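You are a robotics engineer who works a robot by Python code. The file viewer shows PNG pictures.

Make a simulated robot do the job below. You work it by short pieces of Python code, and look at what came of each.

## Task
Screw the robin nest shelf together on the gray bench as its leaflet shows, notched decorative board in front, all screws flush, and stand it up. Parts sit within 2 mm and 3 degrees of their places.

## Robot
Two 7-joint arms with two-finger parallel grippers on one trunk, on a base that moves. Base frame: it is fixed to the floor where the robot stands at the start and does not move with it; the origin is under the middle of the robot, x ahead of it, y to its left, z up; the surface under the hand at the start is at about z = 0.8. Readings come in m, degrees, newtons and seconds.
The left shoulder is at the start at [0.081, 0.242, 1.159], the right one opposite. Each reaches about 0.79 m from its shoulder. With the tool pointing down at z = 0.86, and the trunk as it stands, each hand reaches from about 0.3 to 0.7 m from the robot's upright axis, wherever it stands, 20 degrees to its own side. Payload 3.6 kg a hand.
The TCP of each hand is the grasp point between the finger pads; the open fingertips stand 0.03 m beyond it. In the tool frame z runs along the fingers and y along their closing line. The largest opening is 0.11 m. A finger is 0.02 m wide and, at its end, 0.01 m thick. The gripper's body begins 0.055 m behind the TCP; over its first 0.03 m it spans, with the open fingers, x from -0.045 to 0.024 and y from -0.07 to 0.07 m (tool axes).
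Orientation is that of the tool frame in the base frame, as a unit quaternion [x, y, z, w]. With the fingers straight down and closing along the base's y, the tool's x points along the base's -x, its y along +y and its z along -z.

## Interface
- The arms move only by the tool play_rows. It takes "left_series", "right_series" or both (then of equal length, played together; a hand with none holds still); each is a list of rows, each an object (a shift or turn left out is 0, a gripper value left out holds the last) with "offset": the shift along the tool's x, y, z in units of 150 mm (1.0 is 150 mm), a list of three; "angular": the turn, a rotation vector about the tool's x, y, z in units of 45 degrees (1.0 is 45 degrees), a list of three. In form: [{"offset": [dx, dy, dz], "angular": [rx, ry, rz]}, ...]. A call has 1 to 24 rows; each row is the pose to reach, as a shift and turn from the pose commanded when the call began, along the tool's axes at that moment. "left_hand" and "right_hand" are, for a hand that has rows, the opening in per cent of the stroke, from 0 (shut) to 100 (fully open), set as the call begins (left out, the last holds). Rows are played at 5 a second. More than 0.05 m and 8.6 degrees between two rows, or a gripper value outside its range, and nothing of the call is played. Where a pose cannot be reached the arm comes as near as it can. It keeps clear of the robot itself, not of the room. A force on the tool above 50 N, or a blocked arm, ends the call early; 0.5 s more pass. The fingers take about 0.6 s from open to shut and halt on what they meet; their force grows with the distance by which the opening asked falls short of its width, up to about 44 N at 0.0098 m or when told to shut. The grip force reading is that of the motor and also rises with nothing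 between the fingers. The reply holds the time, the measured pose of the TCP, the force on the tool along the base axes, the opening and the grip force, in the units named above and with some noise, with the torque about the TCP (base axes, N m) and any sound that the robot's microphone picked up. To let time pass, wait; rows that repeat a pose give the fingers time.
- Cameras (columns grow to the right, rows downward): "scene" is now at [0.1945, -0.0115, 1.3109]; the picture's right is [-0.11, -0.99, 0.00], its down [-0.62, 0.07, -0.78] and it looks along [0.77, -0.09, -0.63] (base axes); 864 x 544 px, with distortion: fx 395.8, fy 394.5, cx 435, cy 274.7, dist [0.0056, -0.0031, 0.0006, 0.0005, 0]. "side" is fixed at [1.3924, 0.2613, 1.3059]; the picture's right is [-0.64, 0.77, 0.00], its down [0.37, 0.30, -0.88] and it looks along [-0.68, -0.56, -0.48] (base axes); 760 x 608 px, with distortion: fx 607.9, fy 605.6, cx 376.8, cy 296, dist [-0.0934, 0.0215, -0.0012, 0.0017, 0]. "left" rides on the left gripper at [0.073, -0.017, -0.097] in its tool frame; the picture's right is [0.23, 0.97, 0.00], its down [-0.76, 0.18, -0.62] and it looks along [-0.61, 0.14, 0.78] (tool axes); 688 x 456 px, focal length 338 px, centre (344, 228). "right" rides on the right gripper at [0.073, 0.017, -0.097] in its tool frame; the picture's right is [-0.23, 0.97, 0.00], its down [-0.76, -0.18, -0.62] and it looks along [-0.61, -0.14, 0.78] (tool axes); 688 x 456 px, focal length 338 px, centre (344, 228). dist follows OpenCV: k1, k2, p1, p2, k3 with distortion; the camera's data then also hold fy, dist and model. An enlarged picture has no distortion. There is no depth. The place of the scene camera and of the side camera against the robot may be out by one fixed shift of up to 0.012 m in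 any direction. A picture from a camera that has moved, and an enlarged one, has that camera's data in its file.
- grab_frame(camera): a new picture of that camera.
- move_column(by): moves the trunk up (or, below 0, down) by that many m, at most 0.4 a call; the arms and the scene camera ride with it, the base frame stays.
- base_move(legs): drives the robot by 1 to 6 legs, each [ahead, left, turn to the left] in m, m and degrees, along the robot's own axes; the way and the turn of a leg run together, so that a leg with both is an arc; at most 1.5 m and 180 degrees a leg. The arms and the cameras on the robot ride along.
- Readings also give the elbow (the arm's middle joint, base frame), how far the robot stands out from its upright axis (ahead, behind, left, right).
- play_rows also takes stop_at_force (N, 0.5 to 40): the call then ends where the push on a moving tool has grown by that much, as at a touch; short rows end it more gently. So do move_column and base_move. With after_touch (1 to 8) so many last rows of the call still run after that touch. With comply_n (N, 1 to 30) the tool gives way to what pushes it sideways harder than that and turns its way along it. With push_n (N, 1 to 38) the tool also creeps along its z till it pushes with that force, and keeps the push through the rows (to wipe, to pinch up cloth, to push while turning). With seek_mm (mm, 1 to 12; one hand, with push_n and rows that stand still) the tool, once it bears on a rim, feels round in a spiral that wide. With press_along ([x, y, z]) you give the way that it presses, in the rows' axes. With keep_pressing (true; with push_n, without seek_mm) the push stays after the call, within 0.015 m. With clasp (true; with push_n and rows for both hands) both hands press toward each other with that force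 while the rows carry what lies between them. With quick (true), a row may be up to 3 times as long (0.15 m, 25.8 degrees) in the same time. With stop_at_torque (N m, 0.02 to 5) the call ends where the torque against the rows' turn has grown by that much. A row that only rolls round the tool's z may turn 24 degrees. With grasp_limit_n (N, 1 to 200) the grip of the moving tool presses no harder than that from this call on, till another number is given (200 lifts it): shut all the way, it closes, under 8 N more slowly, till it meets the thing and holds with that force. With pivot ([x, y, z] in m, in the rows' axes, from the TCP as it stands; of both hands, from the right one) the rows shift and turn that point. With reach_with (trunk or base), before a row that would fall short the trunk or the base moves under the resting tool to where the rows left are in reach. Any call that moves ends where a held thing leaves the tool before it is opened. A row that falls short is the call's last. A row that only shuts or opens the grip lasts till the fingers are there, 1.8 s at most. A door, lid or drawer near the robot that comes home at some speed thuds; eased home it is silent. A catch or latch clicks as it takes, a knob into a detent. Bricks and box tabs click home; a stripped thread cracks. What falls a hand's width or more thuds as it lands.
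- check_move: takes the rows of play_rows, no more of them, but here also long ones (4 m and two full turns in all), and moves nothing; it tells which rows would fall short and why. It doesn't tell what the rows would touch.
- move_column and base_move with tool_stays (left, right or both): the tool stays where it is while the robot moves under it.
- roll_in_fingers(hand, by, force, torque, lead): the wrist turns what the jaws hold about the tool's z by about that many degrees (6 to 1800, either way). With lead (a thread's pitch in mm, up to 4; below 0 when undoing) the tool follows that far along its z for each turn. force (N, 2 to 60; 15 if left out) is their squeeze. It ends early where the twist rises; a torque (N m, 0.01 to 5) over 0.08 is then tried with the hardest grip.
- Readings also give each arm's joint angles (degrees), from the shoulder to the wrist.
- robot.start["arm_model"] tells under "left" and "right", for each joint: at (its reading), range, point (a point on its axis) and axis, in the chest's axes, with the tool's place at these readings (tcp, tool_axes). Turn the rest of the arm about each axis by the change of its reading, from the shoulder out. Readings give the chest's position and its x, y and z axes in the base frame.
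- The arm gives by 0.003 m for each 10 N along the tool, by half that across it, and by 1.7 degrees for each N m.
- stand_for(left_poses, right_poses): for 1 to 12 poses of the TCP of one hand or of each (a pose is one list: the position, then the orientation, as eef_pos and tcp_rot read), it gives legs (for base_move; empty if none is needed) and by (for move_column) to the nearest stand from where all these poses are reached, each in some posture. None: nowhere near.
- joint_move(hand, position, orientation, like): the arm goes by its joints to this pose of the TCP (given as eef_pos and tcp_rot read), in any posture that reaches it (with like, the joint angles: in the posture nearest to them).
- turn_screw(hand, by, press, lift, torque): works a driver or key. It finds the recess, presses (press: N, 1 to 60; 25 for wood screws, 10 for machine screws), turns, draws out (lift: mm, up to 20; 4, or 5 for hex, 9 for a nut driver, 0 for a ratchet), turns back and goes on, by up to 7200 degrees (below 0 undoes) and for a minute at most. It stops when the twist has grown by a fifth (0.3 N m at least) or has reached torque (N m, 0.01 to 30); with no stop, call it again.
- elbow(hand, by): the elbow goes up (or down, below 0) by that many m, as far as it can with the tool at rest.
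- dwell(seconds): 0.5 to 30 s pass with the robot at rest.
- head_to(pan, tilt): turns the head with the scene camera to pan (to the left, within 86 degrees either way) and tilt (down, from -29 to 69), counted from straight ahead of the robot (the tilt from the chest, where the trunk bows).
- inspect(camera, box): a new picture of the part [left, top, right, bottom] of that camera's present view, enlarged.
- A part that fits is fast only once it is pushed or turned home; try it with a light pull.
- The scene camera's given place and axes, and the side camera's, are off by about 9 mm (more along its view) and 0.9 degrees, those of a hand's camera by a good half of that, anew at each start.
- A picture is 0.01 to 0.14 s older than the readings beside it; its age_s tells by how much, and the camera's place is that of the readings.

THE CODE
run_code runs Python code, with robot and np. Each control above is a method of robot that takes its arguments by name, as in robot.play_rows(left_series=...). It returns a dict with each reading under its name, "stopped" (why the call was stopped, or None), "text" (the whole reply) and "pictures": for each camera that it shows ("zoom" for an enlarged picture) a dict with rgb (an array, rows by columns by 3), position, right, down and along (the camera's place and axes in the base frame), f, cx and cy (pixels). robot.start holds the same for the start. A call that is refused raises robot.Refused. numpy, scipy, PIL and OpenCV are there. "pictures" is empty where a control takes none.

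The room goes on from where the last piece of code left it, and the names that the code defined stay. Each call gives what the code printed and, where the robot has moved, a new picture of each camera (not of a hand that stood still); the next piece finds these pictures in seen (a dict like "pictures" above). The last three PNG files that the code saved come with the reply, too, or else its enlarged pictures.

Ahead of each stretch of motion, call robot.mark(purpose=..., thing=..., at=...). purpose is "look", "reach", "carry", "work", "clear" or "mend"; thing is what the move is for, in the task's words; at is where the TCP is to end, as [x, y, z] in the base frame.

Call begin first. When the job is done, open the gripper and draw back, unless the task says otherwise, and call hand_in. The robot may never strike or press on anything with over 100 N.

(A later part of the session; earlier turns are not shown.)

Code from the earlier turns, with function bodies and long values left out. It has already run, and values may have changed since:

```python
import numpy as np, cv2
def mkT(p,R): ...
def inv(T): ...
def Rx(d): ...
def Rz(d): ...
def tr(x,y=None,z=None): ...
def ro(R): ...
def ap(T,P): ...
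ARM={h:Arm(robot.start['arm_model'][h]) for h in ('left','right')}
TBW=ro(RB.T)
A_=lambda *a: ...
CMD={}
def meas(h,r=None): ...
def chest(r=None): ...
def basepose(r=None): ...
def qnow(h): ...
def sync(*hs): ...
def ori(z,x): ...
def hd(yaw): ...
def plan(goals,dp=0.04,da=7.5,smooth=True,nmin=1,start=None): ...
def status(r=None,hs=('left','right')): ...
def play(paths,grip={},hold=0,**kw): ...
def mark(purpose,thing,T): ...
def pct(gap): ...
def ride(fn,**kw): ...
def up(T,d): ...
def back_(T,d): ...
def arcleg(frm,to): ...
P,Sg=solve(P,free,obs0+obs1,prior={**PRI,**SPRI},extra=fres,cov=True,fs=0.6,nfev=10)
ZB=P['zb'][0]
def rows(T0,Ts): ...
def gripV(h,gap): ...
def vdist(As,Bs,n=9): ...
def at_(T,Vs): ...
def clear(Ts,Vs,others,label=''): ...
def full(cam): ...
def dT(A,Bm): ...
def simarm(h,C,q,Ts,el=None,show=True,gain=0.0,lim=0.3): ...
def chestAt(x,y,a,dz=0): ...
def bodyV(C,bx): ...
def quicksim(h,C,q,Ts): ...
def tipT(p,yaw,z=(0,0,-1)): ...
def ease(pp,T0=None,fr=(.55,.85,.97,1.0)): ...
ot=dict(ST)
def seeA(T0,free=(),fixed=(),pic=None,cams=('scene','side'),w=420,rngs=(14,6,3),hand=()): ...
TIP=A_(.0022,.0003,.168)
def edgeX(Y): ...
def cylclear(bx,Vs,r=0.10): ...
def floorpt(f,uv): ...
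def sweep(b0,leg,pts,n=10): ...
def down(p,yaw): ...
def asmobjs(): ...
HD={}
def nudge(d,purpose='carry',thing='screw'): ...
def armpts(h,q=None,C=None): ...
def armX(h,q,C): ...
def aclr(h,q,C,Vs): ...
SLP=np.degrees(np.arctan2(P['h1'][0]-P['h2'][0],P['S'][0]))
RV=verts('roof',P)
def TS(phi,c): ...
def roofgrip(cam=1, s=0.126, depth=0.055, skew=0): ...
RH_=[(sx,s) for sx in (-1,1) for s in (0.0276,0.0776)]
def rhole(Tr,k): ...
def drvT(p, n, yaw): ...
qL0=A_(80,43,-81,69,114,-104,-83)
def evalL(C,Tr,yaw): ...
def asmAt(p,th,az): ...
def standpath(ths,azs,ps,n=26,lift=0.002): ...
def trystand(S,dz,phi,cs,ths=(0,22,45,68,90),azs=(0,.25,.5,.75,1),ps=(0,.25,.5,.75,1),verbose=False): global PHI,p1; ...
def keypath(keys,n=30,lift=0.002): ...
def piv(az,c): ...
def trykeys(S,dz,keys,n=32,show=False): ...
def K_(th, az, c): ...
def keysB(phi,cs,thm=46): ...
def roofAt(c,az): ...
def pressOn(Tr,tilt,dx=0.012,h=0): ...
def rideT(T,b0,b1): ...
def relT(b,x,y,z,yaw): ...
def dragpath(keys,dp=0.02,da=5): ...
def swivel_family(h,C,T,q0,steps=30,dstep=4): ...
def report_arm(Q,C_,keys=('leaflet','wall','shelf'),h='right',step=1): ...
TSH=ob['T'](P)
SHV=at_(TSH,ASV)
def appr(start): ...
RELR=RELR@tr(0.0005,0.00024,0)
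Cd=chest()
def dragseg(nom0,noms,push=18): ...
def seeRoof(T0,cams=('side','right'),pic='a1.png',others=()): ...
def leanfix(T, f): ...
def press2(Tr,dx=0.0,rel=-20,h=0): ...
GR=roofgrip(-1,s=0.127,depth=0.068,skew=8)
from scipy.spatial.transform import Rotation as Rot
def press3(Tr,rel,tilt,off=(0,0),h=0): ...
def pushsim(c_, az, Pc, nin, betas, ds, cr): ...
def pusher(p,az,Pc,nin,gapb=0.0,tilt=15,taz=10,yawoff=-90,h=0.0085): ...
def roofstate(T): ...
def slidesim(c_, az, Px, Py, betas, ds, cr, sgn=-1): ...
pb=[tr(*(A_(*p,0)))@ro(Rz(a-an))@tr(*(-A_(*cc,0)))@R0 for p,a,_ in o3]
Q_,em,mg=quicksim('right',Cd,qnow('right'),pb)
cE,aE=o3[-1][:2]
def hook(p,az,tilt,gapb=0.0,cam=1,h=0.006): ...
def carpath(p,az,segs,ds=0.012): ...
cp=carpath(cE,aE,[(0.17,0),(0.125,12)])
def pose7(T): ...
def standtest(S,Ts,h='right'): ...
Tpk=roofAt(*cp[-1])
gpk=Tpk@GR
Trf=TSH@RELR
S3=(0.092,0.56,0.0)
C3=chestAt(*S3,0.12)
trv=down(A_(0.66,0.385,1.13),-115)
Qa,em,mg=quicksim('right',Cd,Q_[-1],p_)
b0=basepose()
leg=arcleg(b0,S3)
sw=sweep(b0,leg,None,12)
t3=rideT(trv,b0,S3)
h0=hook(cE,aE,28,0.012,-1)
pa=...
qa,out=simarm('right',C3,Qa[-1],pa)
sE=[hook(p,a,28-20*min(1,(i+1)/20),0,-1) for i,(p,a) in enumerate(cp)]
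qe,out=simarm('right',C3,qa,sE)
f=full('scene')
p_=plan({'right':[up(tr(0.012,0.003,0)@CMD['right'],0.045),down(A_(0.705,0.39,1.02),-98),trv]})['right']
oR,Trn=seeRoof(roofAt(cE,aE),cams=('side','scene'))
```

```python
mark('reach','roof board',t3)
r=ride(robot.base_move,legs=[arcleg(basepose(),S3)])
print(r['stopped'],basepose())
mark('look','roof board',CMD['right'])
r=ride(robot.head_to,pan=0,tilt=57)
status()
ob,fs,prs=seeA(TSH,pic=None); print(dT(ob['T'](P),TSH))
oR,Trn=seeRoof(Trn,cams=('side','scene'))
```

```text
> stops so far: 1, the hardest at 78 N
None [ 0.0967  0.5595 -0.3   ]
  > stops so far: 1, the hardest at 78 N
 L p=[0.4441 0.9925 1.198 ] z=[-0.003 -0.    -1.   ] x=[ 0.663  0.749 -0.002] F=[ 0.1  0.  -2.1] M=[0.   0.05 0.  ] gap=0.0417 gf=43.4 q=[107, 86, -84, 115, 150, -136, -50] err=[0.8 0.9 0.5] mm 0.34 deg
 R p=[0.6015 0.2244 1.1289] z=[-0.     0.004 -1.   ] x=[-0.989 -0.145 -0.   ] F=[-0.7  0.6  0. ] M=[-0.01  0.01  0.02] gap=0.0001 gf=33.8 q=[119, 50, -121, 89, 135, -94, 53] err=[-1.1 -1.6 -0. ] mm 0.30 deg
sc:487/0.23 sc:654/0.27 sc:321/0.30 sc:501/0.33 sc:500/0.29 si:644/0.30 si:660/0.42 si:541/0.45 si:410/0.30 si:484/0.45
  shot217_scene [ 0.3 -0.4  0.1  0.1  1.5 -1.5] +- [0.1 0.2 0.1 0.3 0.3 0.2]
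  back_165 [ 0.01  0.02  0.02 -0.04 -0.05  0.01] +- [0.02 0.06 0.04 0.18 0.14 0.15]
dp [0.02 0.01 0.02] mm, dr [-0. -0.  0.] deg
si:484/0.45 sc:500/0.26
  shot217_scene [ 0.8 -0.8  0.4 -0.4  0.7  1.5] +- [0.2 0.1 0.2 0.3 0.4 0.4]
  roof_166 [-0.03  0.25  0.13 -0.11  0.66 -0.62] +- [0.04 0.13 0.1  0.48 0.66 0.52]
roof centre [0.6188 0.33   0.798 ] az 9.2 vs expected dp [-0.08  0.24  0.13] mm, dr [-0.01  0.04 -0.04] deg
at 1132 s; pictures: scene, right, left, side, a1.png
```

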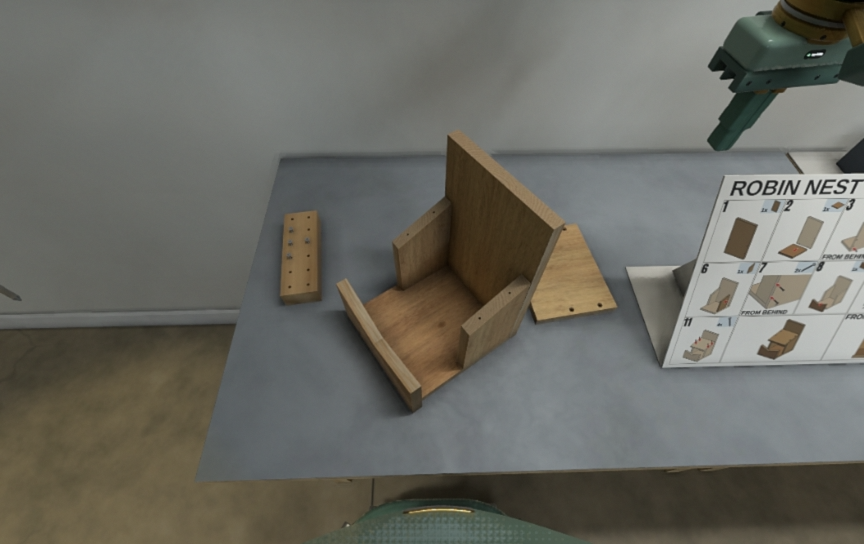

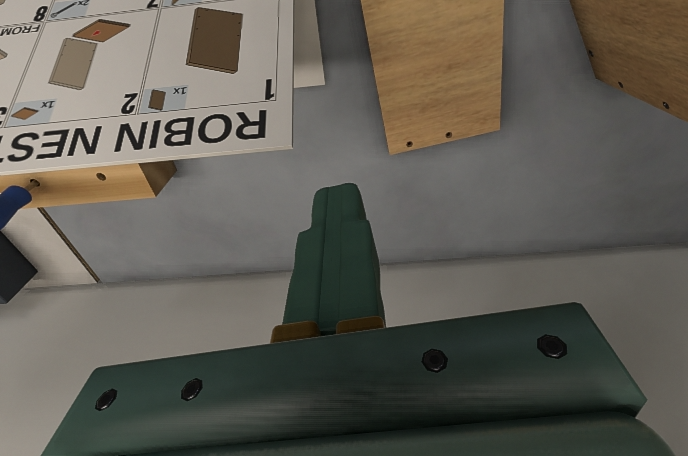

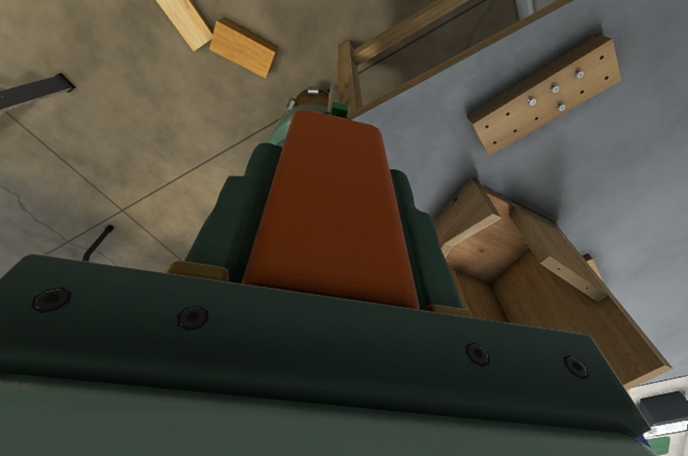

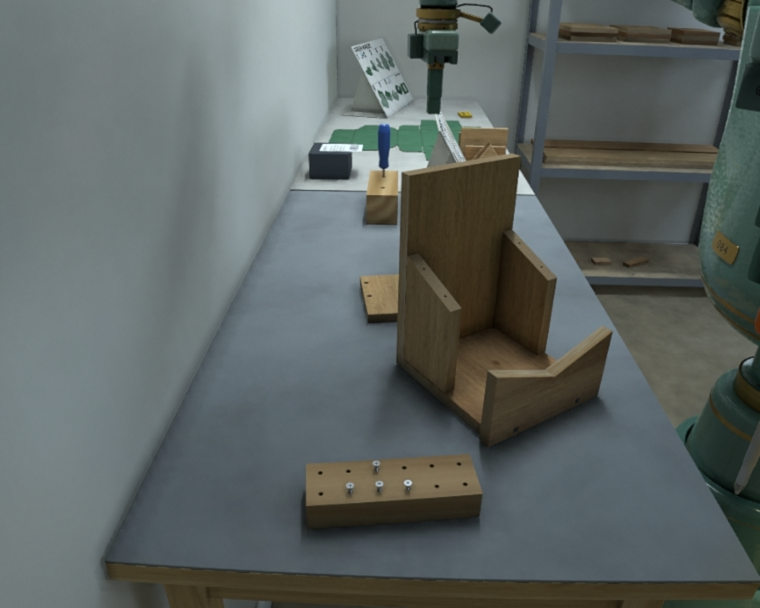

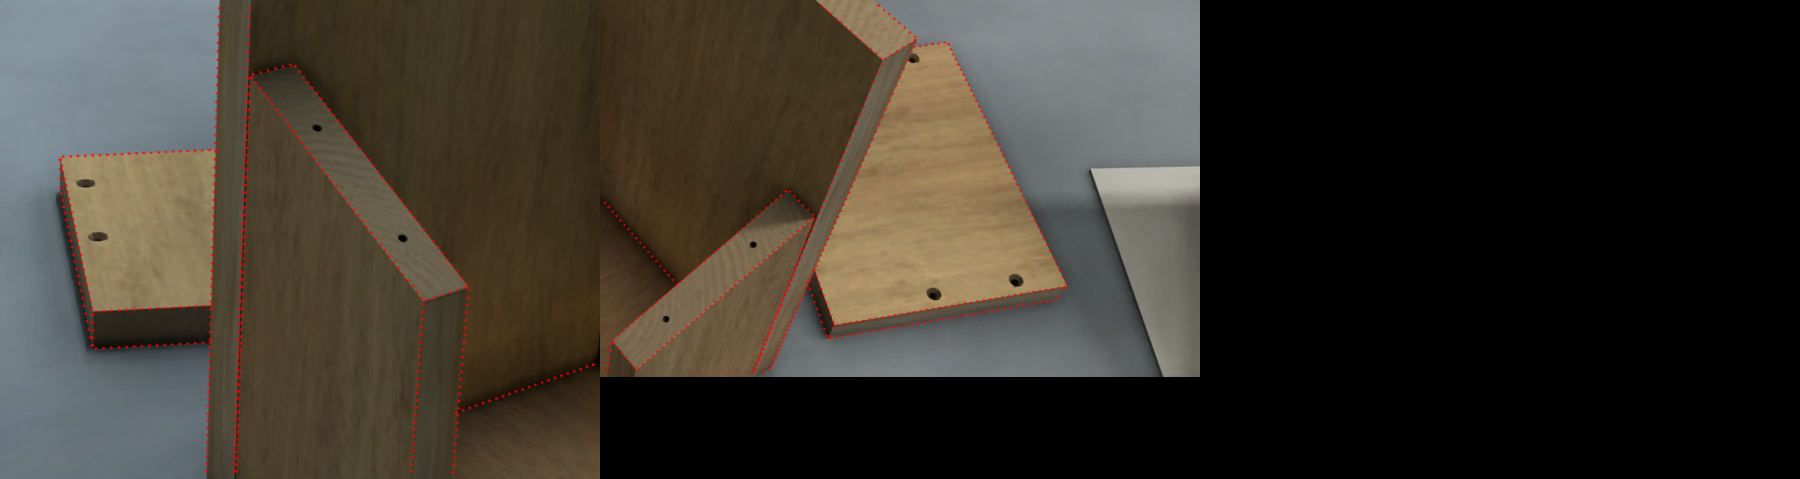

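```python
sync('right'); C3=chest()
cE,aE=roofstate(Trn)
cp=carpath(cE,aE,[(0.05,-2),(0.13,0),(0.112,10)])
print(cp[-1],len(cp)); clear([roofAt(*x) for x in cp],[RV],{k_:ot[k_] for k_ in ('leaflet','shelf')})
h0=hook(cE,aE,26,0.012,-1,h=0.0065)
pa=ease(plan({'right':[down(A_(0.61,0.295,1.12),-172),tr(-0.03,-0.005,0.15)@hook(cE,aE,19,0.012,-1),up(h0,0.026)]},dp=0.035)['right'],fr=(0.7,1.0))
qa,out=simarm('right',C3,qnow('right'),pa+[h0]); print('  ',len(pa),report_arm([o[0] for o in out],C3))
clear(pa+[h0],gripV('right',0.09),{'leaf':ot['leaflet'],'shelf':SHV,'roof':at_(Trn,[RV])})
sE=[hook(p,a,26-18*min(1,(i+1)/20),0,-1,h=0.0065) for i,(p,a) in enumerate(cp)]
qe,out=simarm('right',C3,qa,sE); print('  ',report_arm([o[0] for o in out],C3),[round(1e3*aclr('right',o[0],C3,SHV[:1])) for o in out])
clear(sE,gripV('right',0.09),{k_:ot[k_] for k_ in ('leaflet','shelf','bench')})
print([round(1e3*vdist(at_(T,gripV('right',0.09)[:2]),at_(roofAt(*x),[RV])),1) for T,x in list(zip(sE,cp))[::4]])
print(robot.check_move(right_series=rows(CMD['right'],pa[1::2]+[h0]+sE[1::2]))['text'])
```

```text
(array([0.331 , 0.2828]), np.float64(17.224618843153756)) 24
clear  24 {'leaflet': '30@16', 'shelf': '32@16'}
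R err 0.000 end [72, 20, -108, 47, 85, -39, 43] min [72, 20, -119, 47, 84, -94, 43] max [117, 46, -108, 90, 135, -39, 62] elbow [0.42 0.24 1.16] wrist [0.64 0.33 1.01]
   12 {'leaflet': 57, 'wall': 247, 'shelf': 42}
clear  13 {'leaf': '33@0', 'shelf': '73@11', 'roof': '11@12'}
R err 0.000 end [67, 54, -112, 115, 62, -66, 80] min [67, 24, -112, 57, 62, -66, 53] max [74, 54, -111, 115, 79, -40, 80] elbow [0.32 0.08 1.18] wrist [0.4  0.3  1.02]
   {'leaflet': 55, 'wall': 270, 'shelf': 31} [37, 34, 32, 31, 31, 32, 33, 36, 39, 43, 47, 48, 51, 54, 55, 55, 57, 60, 63, 67, 74, 82, 91, 101]
clear  24 {'leaflet': '48@22', 'shelf': '37@17', 'bench': '6@6'}
[np.float64(-0.1), np.float64(-0.1), np.float64(-0.1), np.float64(-0.1), np.float64(-0.1), np.float64(-0.1)]
every row is in reach
at 1132 s; pictures: scene, side
```

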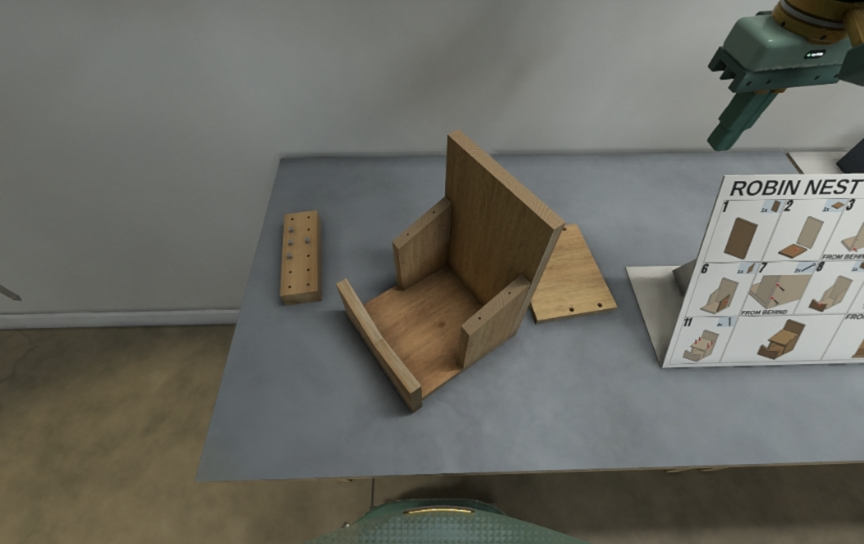

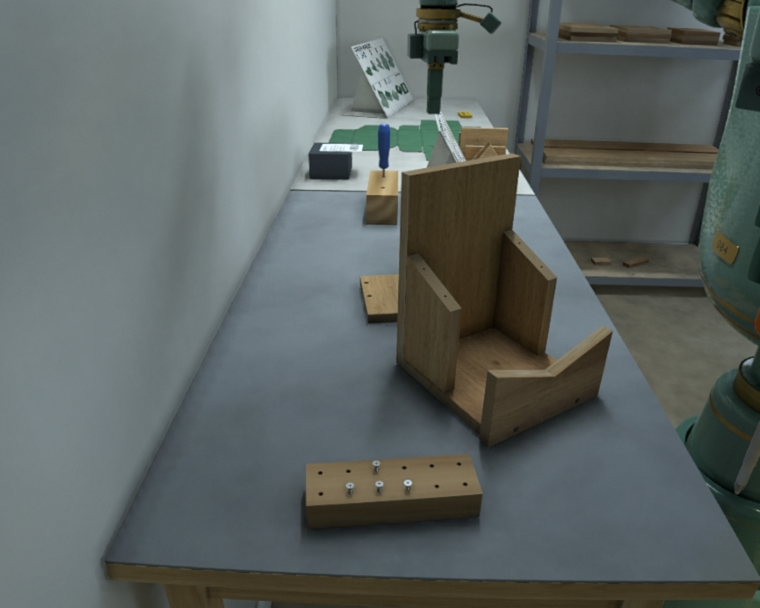

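```python
mark('reach','roof board',h0)
r=play({'right':pa},grip={'right':pct(0.09)})
status(hs=['right']); print(report_arm([qnow('right')],C3))
Q_,em,mg=quicksim('right',C3,qnow('right'),[h0]+sE); print(report_arm(Q_,C3))
if min(report_arm(Q_,C3).values())>20:
    mark('work','roof board',sE[-1])
    r=play({'right':[up(h0,0.012),h0,hook(cE,aE,26,0.002,-1,h=0.0065)]},stop_at_force=6)
    if not r['stopped']: r=play({'right':sE[:13]})
    status(hs=['right']); print(report_arm([qnow('right')],C3))
    oR,Trn=seeRoof(roofAt(*cp[12]),cams=('scene','right'))
```

```text
> stops so far: 1, the hardest at 78 N
 R p=[0.7251 0.3483 0.8601] z=[ 0.43   0.071 -0.9  ] x=[-0.888 -0.148 -0.436] F=[-0.3  0.5 -0.3] M=[ 0.05 -0.02  0.01] gap=0.0894 gf=0.0 q=[78, 21, -116, 54, 88, -38, 48] err=[ 1.9  1.4 -2. ] mm 0.26 deg
{'leaflet': 67, 'wall': 249, 'shelf': 42}
{'leaflet': 59, 'wall': 249, 'shelf': 33}
  > stops so far: 1, the hardest at 78 N
  > stops so far: 1, the hardest at 78 N
 R p=[0.5602 0.3229 0.8371] z=[ 0.248  0.037 -0.968] x=[-0.96  -0.121 -0.251] F=[ 1.8 -0.5  3.8] M=[-0.08 -0.12  0.01] gap=0.0894 gf=0.0 q=[81, 39, -123, 93, 70, -50, 80] err=[-0.6  1.1  0.8] mm 0.41 deg
{'leaflet': 71, 'wall': 377, 'shelf': 53}
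sc:499/0.18 ri:109/0.03
  shot218_scene [ 1.5  1.   1.2  4.4  0.8 -0.3] +- [0.5 0.5 0.5 1.  0.8 0.9]
  shot219_right [-0.9  1.   1.2 -0.8  0.4 -0.3] +- [0.3 0.3 0.4 1.8 1.9 1.3]
  roof_167 [ 2.31 -0.51 -0.27 -0.51  0.01 -0.11] +- [0.36 0.19 0.27 0.84 0.87 1.17]
roof centre [0.4661 0.3089 0.798 ] az 7.2 vs expected dp [ 2.3  -0.52 -0.24] mm, dr [-0.03  0.   -0.01] deg
at 1140 s; pictures: scene, right, side, a1.png
```

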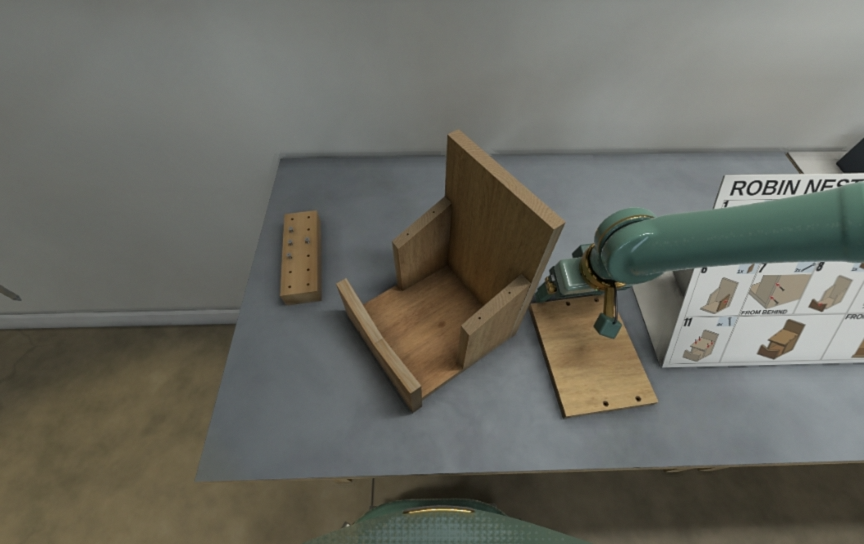

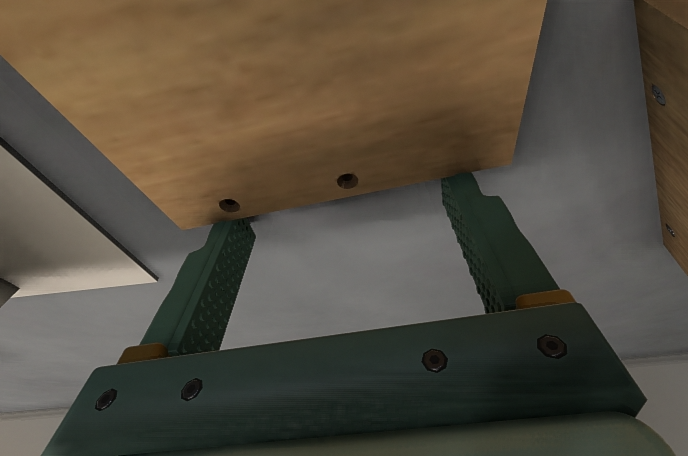

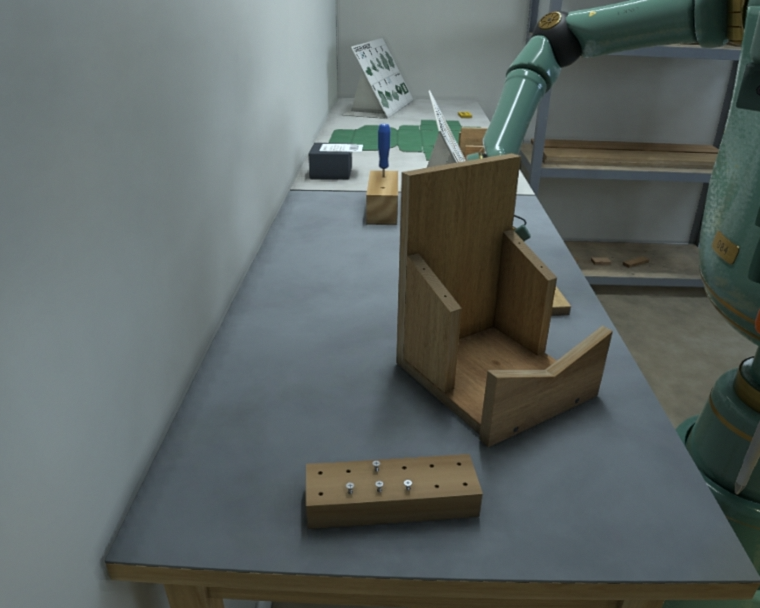

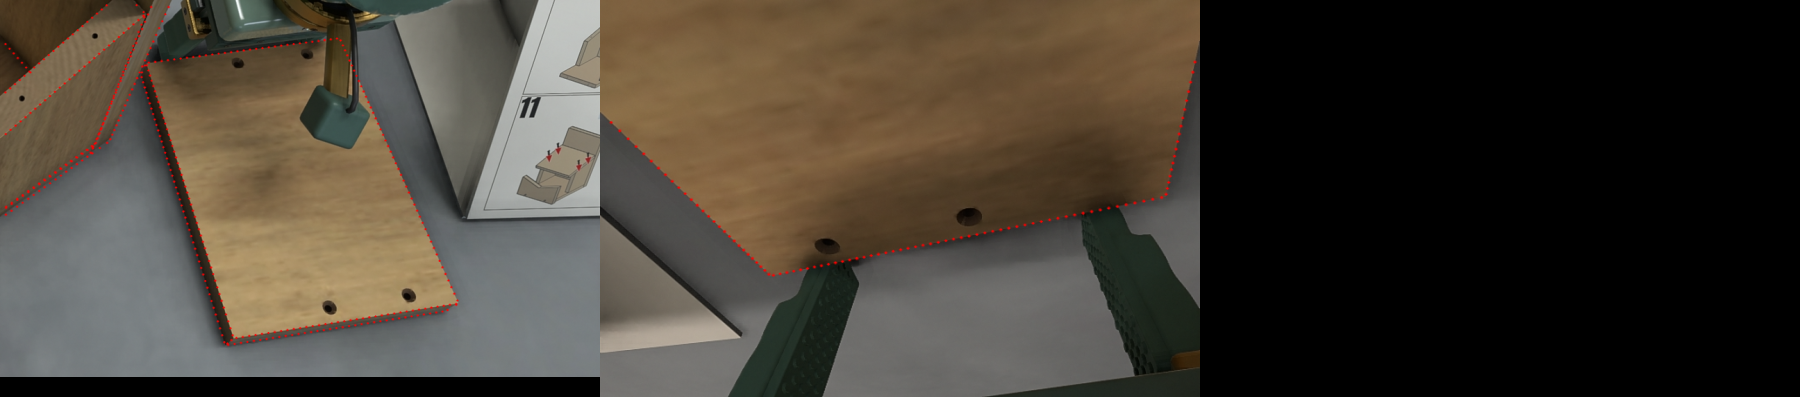

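```python
r=play({'right':ease([up(T,0.0008) for T in sE[13:]],fr=(0.6,1.0))})
status(hs=['right'])
oR,Trn=seeRoof(roofAt(*cp[-1]),cams=('scene','side','right'))
cE,aE=roofstate(Trn); print('edge',edgeX(cE[1]))
```

```text
> stops so far: 1, the hardest at 78 N
 R p=[0.4273 0.3124 0.8373] z=[ 0.13   0.04  -0.991] x=[-0.946 -0.294 -0.136] F=[-0.2  0.3 -0.1] M=[-0.01  0.04 -0.04] gap=0.0894 gf=0.3 q=[77, 51, -124, 116, 60, -60, 84] err=[0.8 0.  0.6] mm 0.18 deg
sc:216/0.12 si:450/0.23 ri:119/0.04
  shot220_scene [-1.  -2.2 -1.4  1.5 -1.2  2.1] +- [0.6 0.6 0.5 1.  1.  0.9]
  shot221_right [ 1.5  1.5  0.5 -0.8  0.4 -0.4] +- [0.4 0.3 0.2 1.7 1.9 1.2]
  roof_168 [ 2.22  2.44  0.91 -0.02  0.93 -0.58] +- [0.1  0.21 0.11 0.51 0.71 1.06]
roof centre [0.3333 0.2853 0.7992] az 17.2 vs expected dp [2.17 2.43 0.89] mm, dr [-0.    0.05 -0.03] deg
edge 0.2989882223620609
at 1143 s; pictures: scene, right, side, a1.png
```

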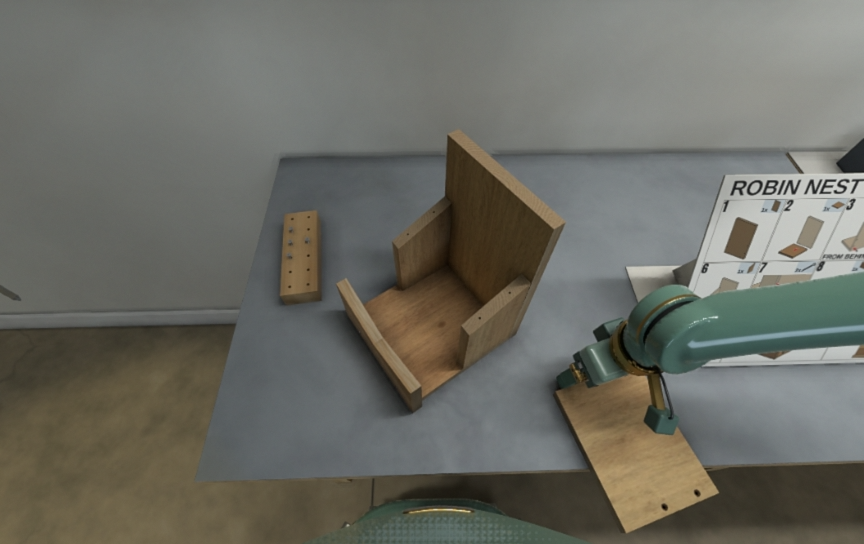

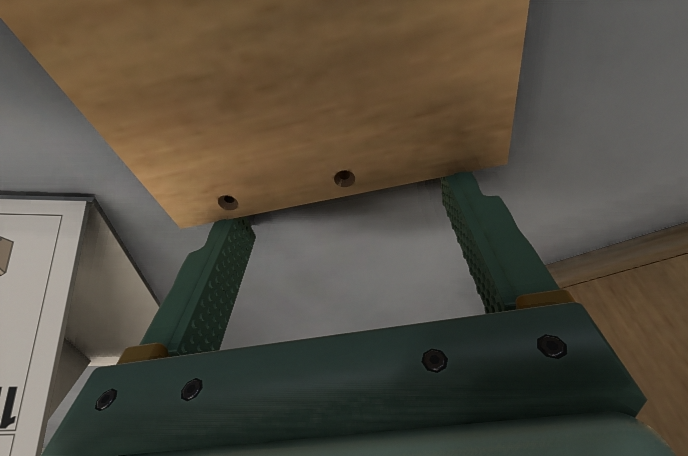

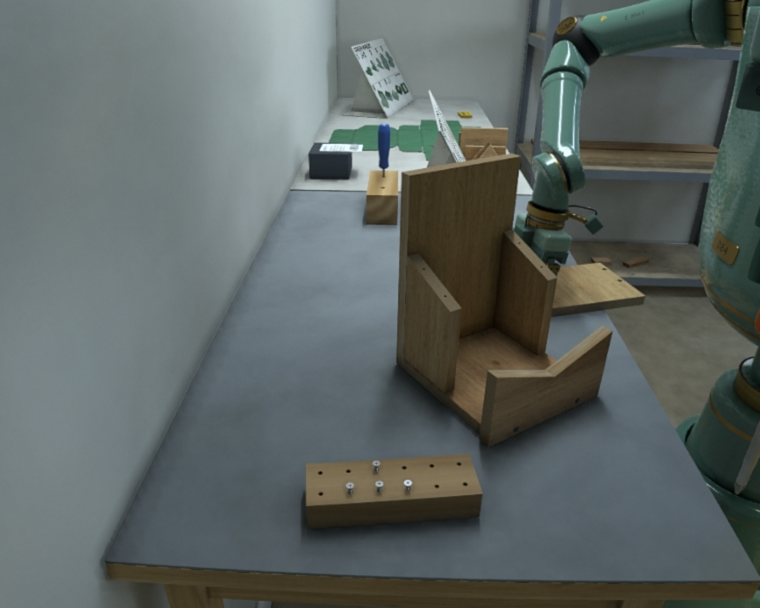

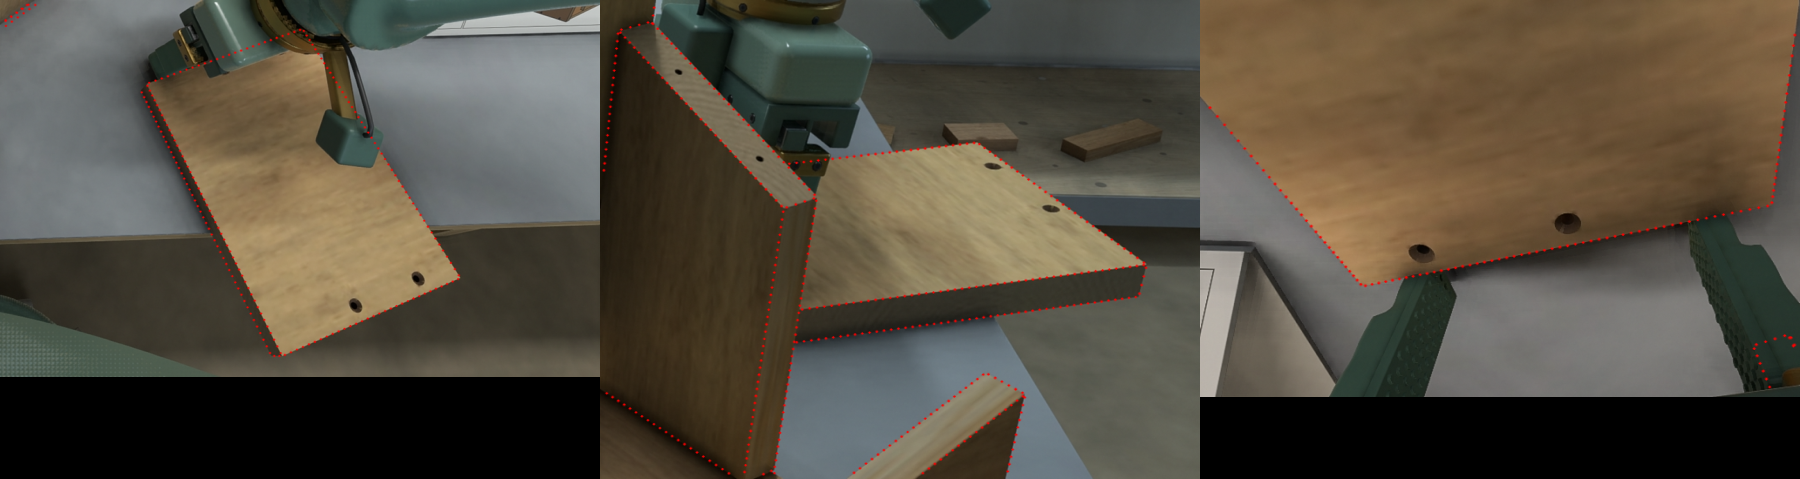

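```python
Trn=roofAt(cE,aE)
GR=roofgrip(-1,s=0.124,depth=0.062,skew=8)
gpk=Trn@GR; Trf=TSH@RELR
print('tips X',[ap(gpk,A_(x,0,0.03))[0] for x in (-0.01,0.01)])
clear([Trf@GR],gripV('right',0.036),{'back':SHV[:1],'sides':SHV[2:4],'front':SHV[4:],'bench':ot['bench']})
R0=CMD['right']
def hT(tip,az,pit_,xaz):
    a=np.radians(pit_); z=-np.cos(a)*A_(0,0,1)+np.sin(a)*hd(az)
    return mkT(np.array(tip)-0.03*z,ori(z,hd(xaz)))
tp=ap(gpk,A_(0,0,0.03)); zaz=aE-8
w=[tr(0.008,0.002,0.012)@R0,hT((0.425,0.31,0.865),15,12,205),hT((0.33,0.305,0.89),12,32,240),hT((0.235,0.31,0.875),10,62,268),hT(tp-0.085*hd(zaz)+A_(0,0,0.02),zaz,85,zaz-90),back_(gpk,0.075),back_(gpk,0.04),gpk]
ps=ease(plan({'right':w},dp=0.03,da=8)['right'],fr=(0.6,0.9,1.0))
qs,out=simarm('right',C3,qnow('right'),ps); Qs=[o[0] for o in out]
print(len(ps),report_arm(Qs,C3,keys=('leaflet','bench','shelf')),'dq',np.abs(np.diff(Qs,axis=0)).max().round(),'q6',[int(x[5]) for x in Qs],'trunk',round(1e3*min(cylclear(basepose(),at_(T,gripV('right',0.05))) for T in ps[::2])))
print([round(1e3*vdist(at_(T,gripV('right',0.056)),at_(Trn,[RV]))) for T in ps])
clear(ps,gripV('right',0.056),{k_:ot[k_] for k_ in ('leaflet','shelf','bench')})
def roofIn(x,y,u,yaw,slope):
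    return TSH@tr(x,y,u)@ro(Rz(yaw)@Rx(-slope))@tr(0,-0.0701,0)
cfin=ap(RELR,A_(0,0.0701,0)); print(cfin, ap(inv(TSH),A_(*cE,ZB)))
wr=[up(Trn,0.04),roofIn(-0.275,-0.005,0.135,8,6),roofIn(-0.205,0.06,0.19,20,17),roofIn(-0.11,0.095,0.195,14,SLP),roofIn(-0.025,0.088,0.182,3,SLP),roofIn(cfin[0],cfin[1]+0.008,cfin[2]+0.012,0,SLP),Trf@tr(0,0.003,0.005)]
pr_=ease(plan({'right':wr},dp=0.025,da=6,start={'right':Trn})['right'],fr=(0.6,0.9,1.0))
pc=[T@GR for T in pr_]
qc,out=simarm('right',C3,qs,pc); Qc=[o[0] for o in out]
print(len(pc),report_arm(Qc,C3,keys=('leaflet','bench','shelf')),'dq',np.abs(np.diff(Qc,axis=0)).max().round(),'trunk',round(1e3*min(cylclear(basepose(),at_(T,gripV('right',0.02))) for T in pc[::2])))
print('back',[round(1e3*vdist(at_(T,[RV]),SHV[:1])) for T in pr_]); print('sides',[round(1e3*vdist(at_(T,[RV]),SHV[2:4])) for T in pr_])
clear(pr_,[RV],{'leaf':ot['leaflet']}); clear(pc,gripV('right',0.018),{'back':SHV[:1],'sides':SHV[2:4],'front':SHV[4:],'bench':ot['bench']})
print(robot.check_move(right_series=rows(CMD['right'],ps[2::3]+pc[1::2]))['text'])
```

```text
tips X [np.float64(0.2863995433630366), np.float64(0.28959421777084055)]
clear  1 {'back': '74@0', 'sides': '6@0', 'front': '13@0', 'bench': '62@0'}
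R err 0.044 end [6, 42, -105, 84, -53, -121, 89] min [-4, 41, -127, 80, -53, -130, 63] max [81, 75, -104, 142, 63, -63, 95] elbow [0.14 0.13 1.04] wrist [0.07 0.29 0.81]
22 {'leaflet': 134, 'bench': 178, 'shelf': 98} dq 13.0 q6 [-63, -66, -70, -73, -75, -77, -78, -78, -85, -91, -98, -103, -108, -114, -121, -126, -130, -128, -125, -122, -121, -120] trunk 110
[16, 41, 50, 53, 55, 56, 56, 55, 51, 47, 41, 34, 29, 25, 22, 24, 23, 19, 19, 19, 19, 19]
clear  22 {'leaflet': '68@0', 'shelf': '74@0', 'bench': '9@21'}
[0.0001 0.0657 0.1517] [-0.305  -0.0338  0.0007]
R err 0.000 end [27, 28, -93, 105, -58, -73, 15] min [7, 28, -124, 91, -93, -121, 11] max [31, 68, -93, 128, -54, -70, 85] elbow [0.25 0.2  1.02] wrist [0.28 0.47 0.93]
23 {'leaflet': 196, 'bench': 41, 'shelf': 82} dq 7.0 trunk 2
back [103, 107, 112, 111, 105, 95, 83, 68, 52, 37, 24, 26, 30, 32, 33, 32, 29, 26, 21, 13, 8, 6, 5]
sides [102, 106, 109, 108, 105, 97, 86, 72, 57, 41, 34, 40, 45, 49, 51, 52, 50, 45, 38, 25, 13, 7, 5]
clear  23 {'leaf': '41@0'}
clear  23 {'back': '76@22', 'sides': '14@22', 'front': '11@22', 'bench': '16@0'}
right hand would fall short: row 3, 4, 5 (row 3: joint 4 at its end (1 is at the shoulder); short by 0.058 m and 22.0 degrees; another posture of the arm reaches the last pose; with reach_with the robot looks for a place from which the rows are in reach)
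at 1143 s; pictures: scene, side
```

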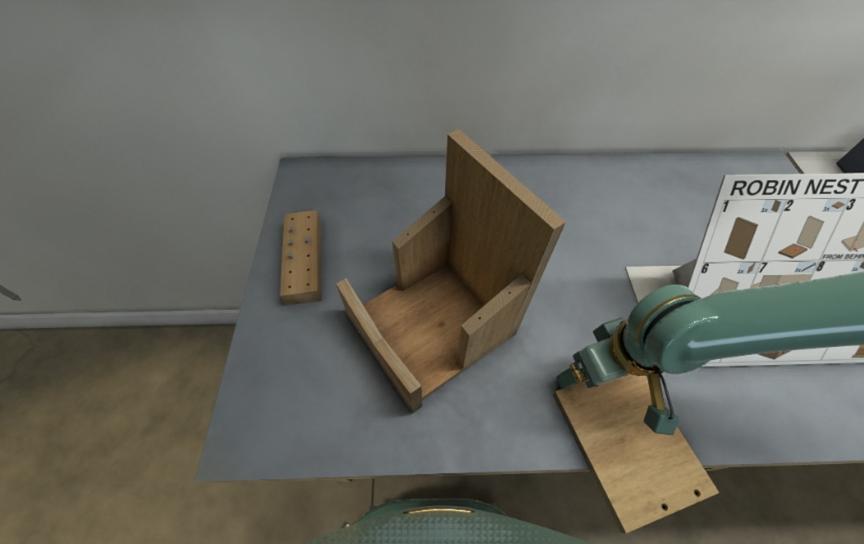

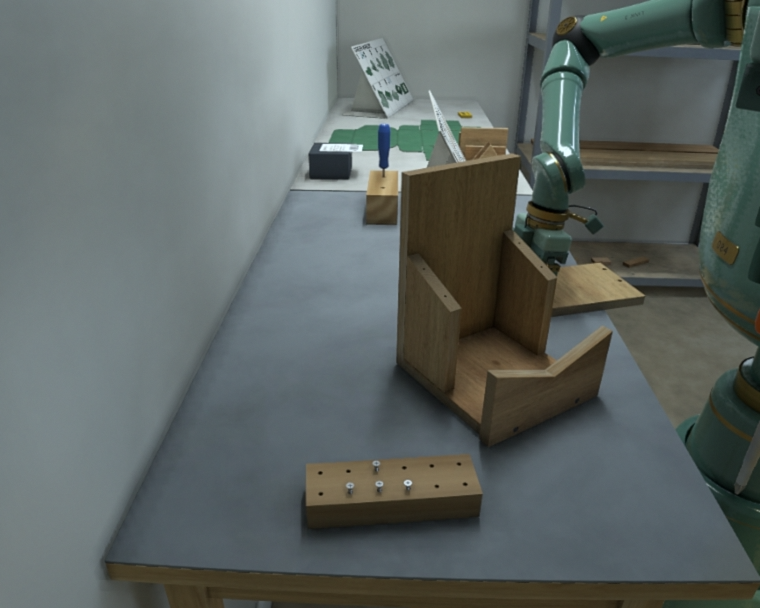

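```python
w=[tr(0.008,0.002,0.012)@R0,hT((0.44,0.315,0.848),16,16,203),hT((0.425,0.315,0.862),14,40,228),hT((0.37,0.32,0.872),11,63,258),hT((0.265,0.325,0.872),zaz,80,274),hT(tp-0.095*hd(zaz)+A_(0,0,0.028),zaz,88,zaz-90),back_(gpk,0.078),back_(gpk,0.04),gpk]
ps=ease(plan({'right':w},dp=0.03,da=8)['right'],fr=(0.6,0.9,1.0))
qs,out=simarm('right',C3,qnow('right'),ps); Qs=[o[0] for o in out]
print(len(ps),report_arm(Qs,C3,keys=('leaflet','bench','shelf')),'dq',np.abs(np.diff(Qs,axis=0)).max().round(),'trunk',round(1e3*min(cylclear(basepose(),at_(T,gripV('right',0.05))) for T in ps[::2])))
print([round(1e3*vdist(at_(T,gripV('right',0.056)),at_(Trn,[RV]))) for T in ps])
clear(ps,gripV('right',0.09),{k_:ot[k_] for k_ in ('leaflet','shelf','bench')})
wr=[up(Trn,0.04),roofIn(-0.27,-0.02,0.125,14,6),roofIn(-0.20,0.05,0.182,36,15),roofIn(-0.11,0.105,0.192,34,SLP),roofIn(-0.02,0.105,0.178,17,SLP),roofIn(cfin[0]+0.002,cfin[1]+0.014,cfin[2]+0.012,3,SLP),Trf@tr(0,0.003,0.005)]
pr_=ease(plan({'right':wr},dp=0.025,da=6,start={'right':Trn})['right'],fr=(0.6,0.9,1.0))
pc=[T@GR for T in pr_]
qc,out=simarm('right',C3,qs,pc); Qc=[o[0] for o in out]
print(len(pc),report_arm(Qc,C3,keys=('leaflet','bench','shelf')),'dq',np.abs(np.diff(Qc,axis=0)).max().round(),'trunk',[round(1e3*cylclear(basepose(),at_(T,gripV('right',0.02)))) for T in pc])
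print('back',[round(1e3*vdist(at_(T,[RV]),SHV[:1])) for T in pr_]); print('sides',[round(1e3*vdist(at_(T,[RV]),SHV[2:4])) for T in pr_])
clear(pr_,[RV],{'leaf':ot['leaflet'],'front':SHV[4:]}); clear(pc,gripV('right',0.018),{'back':SHV[:1],'sides':SHV[2:4],'front':SHV[4:],'bench':ot['bench']})
print(robot.check_move(right_series=rows(CMD['right'],ps[2::3]+pc[1::2]))['text'])
```

```text
R err 0.000 end [5, 42, -105, 84, -53, -121, 89] min [-6, 41, -123, 80, -53, -133, 67] max [78, 66, -104, 132, 59, -63, 96] elbow [0.14 0.13 1.04] wrist [0.07 0.29 0.81]
25 {'leaflet': 136, 'bench': 161, 'shelf': 103} dq 10.0 trunk 109
[16, 29, 29, 29, 28, 26, 25, 23, 21, 20, 20, 20, 21, 21, 20, 18, 12, 14, 32, 26, 19, 19, 19, 19, 19]
clear  25 {'leaflet': '53@0', 'shelf': '78@0', 'bench': '11@24'}
R err 0.000 end [20, 28, -84, 105, -65, -65, 11] min [6, 28, -124, 91, -116, -121, 10] max [41, 74, -84, 124, -54, -48, 85] elbow [0.22 0.2  1.01] wrist [0.28 0.47 0.93]
25 {'leaflet': 167, 'bench': 40, 'shelf': 82} dq 11.0 trunk [109, 119, 135, 145, 153, 162, 170, 169, 165, 160, 154, 150, 143, 127, 115, 107, 105, 86, 74, 58, 37, 23, 17, 15, 15]
back [103, 107, 113, 112, 103, 91, 79, 62, 43, 29, 22, 32, 36, 37, 37, 36, 31, 25, 18, 15, 15, 11, 8, 6, 5]
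sides [102, 106, 111, 110, 104, 94, 84, 68, 50, 31, 22, 30, 38, 44, 48, 51, 50, 45, 38, 30, 25, 18, 10, 6, 5]
clear  25 {'leaf': '41@0', 'front': '32@20'}
clear  25 {'back': '71@20', 'sides': '14@24', 'front': '11@24', 'bench': '16@0'}
every row is in reach
at 1143 s; pictures: scene, side
```

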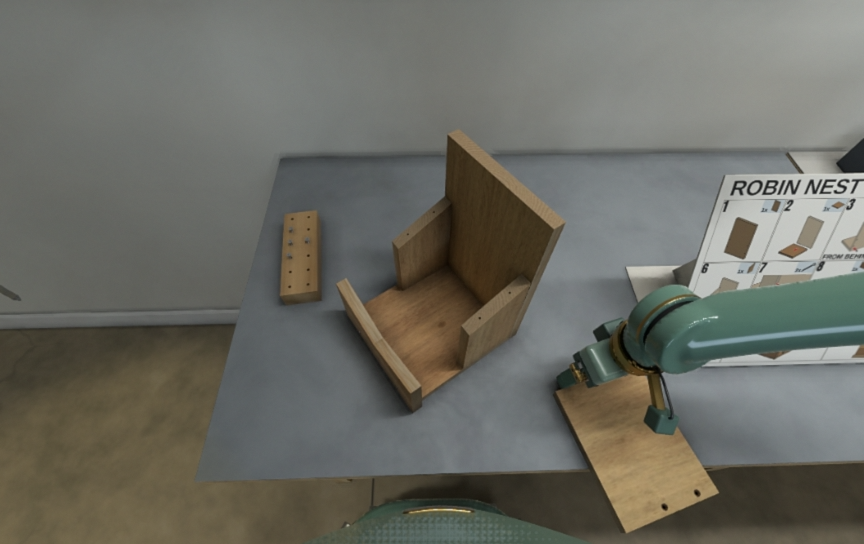

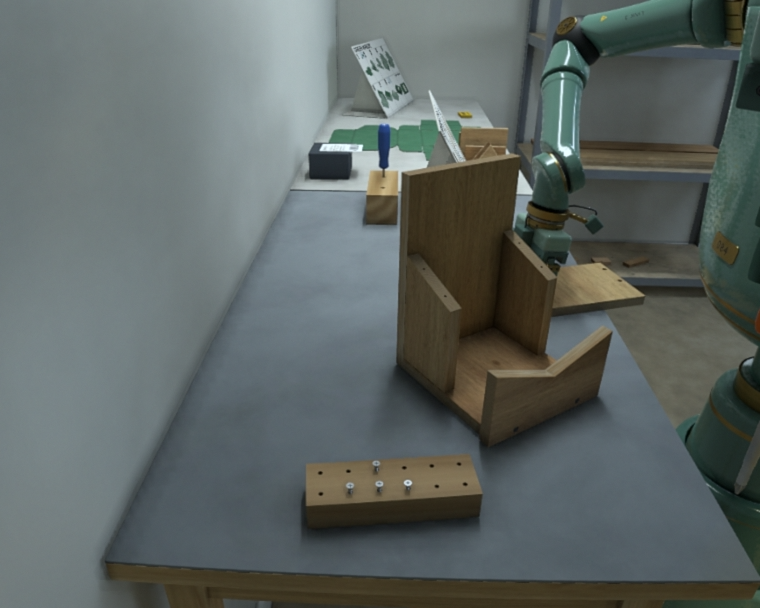

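```python
w[4]=tr(-0.008,0,0.006)@w[4]; w[5]=tr(-0.008,0,0.008)@w[5]; w[6]=back_(gpk,0.086)
ps=ease(plan({'right':w},dp=0.03,da=8)['right'],fr=(0.6,0.9,1.0))
print([round(1e3*vdist(at_(T,gripV('right',0.05)),at_(Trn,[RV]))) for T in ps])
mark('reach','roof board',gpk)
r=play({'right':ps[:-4]},grip={'right':pct(0.05)})
status(hs=['right'])
oR,Tr2=seeRoof(Trn,cams=('scene','side','right'))
print(inv(Tr2)@meas('right'))
```

```text
[16, 29, 29, 29, 29, 28, 26, 25, 23, 23, 22, 23, 24, 25, 26, 26, 26, 21, 34, 37, 28, 16, 16, 16, 16, 16]
  > stops so far: 1, the hardest at 78 N
 R p=[0.2002 0.3139 0.808 ] z=[0.986 0.167 0.001] x=[ 0.167 -0.986 -0.003] F=[-0.5 -0.4  0.6] M=[ 0.   -0.01 -0.03] gap=0.0507 gf=0.2 q=[1, 40, -109, 80, -47, -133, 97] err=[-1.2  0.4  1.1] mm 0.43 deg
sc:248/0.16 si:485/0.28 ri:303/0.63
  shot222_scene [-0.9 -2.2 -1.4  0.9 -2.3  0.4] +- [0.6 0.6 0.4 1.  1.  1. ]
  shot223_right [  4.5  -0.1   4.8  -1.8 -31.4  -7.7] +- [0.1 0.2 0.5 0.5 0.4 0.9]
  roof_169 [0.06 0.29 1.07 1.02 1.72 2.3 ] +- [0.08 0.17 0.09 0.48 0.72 1.16]
roof centre [0.3333 0.2856 0.7994] az 17.3 vs expected dp [0.2  0.35 0.96] mm, dr [0.06 0.1  0.13] deg
[[-0.1347  0.0028  0.9909 -0.1186]
 [-0.9909  0.0009 -0.1347  0.1368]
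 [-0.0013 -1.      0.0027  0.0084]
 [ 0.      0.      0.      1.    ]]
at 1147 s; pictures: scene, right, side, a1.png
```

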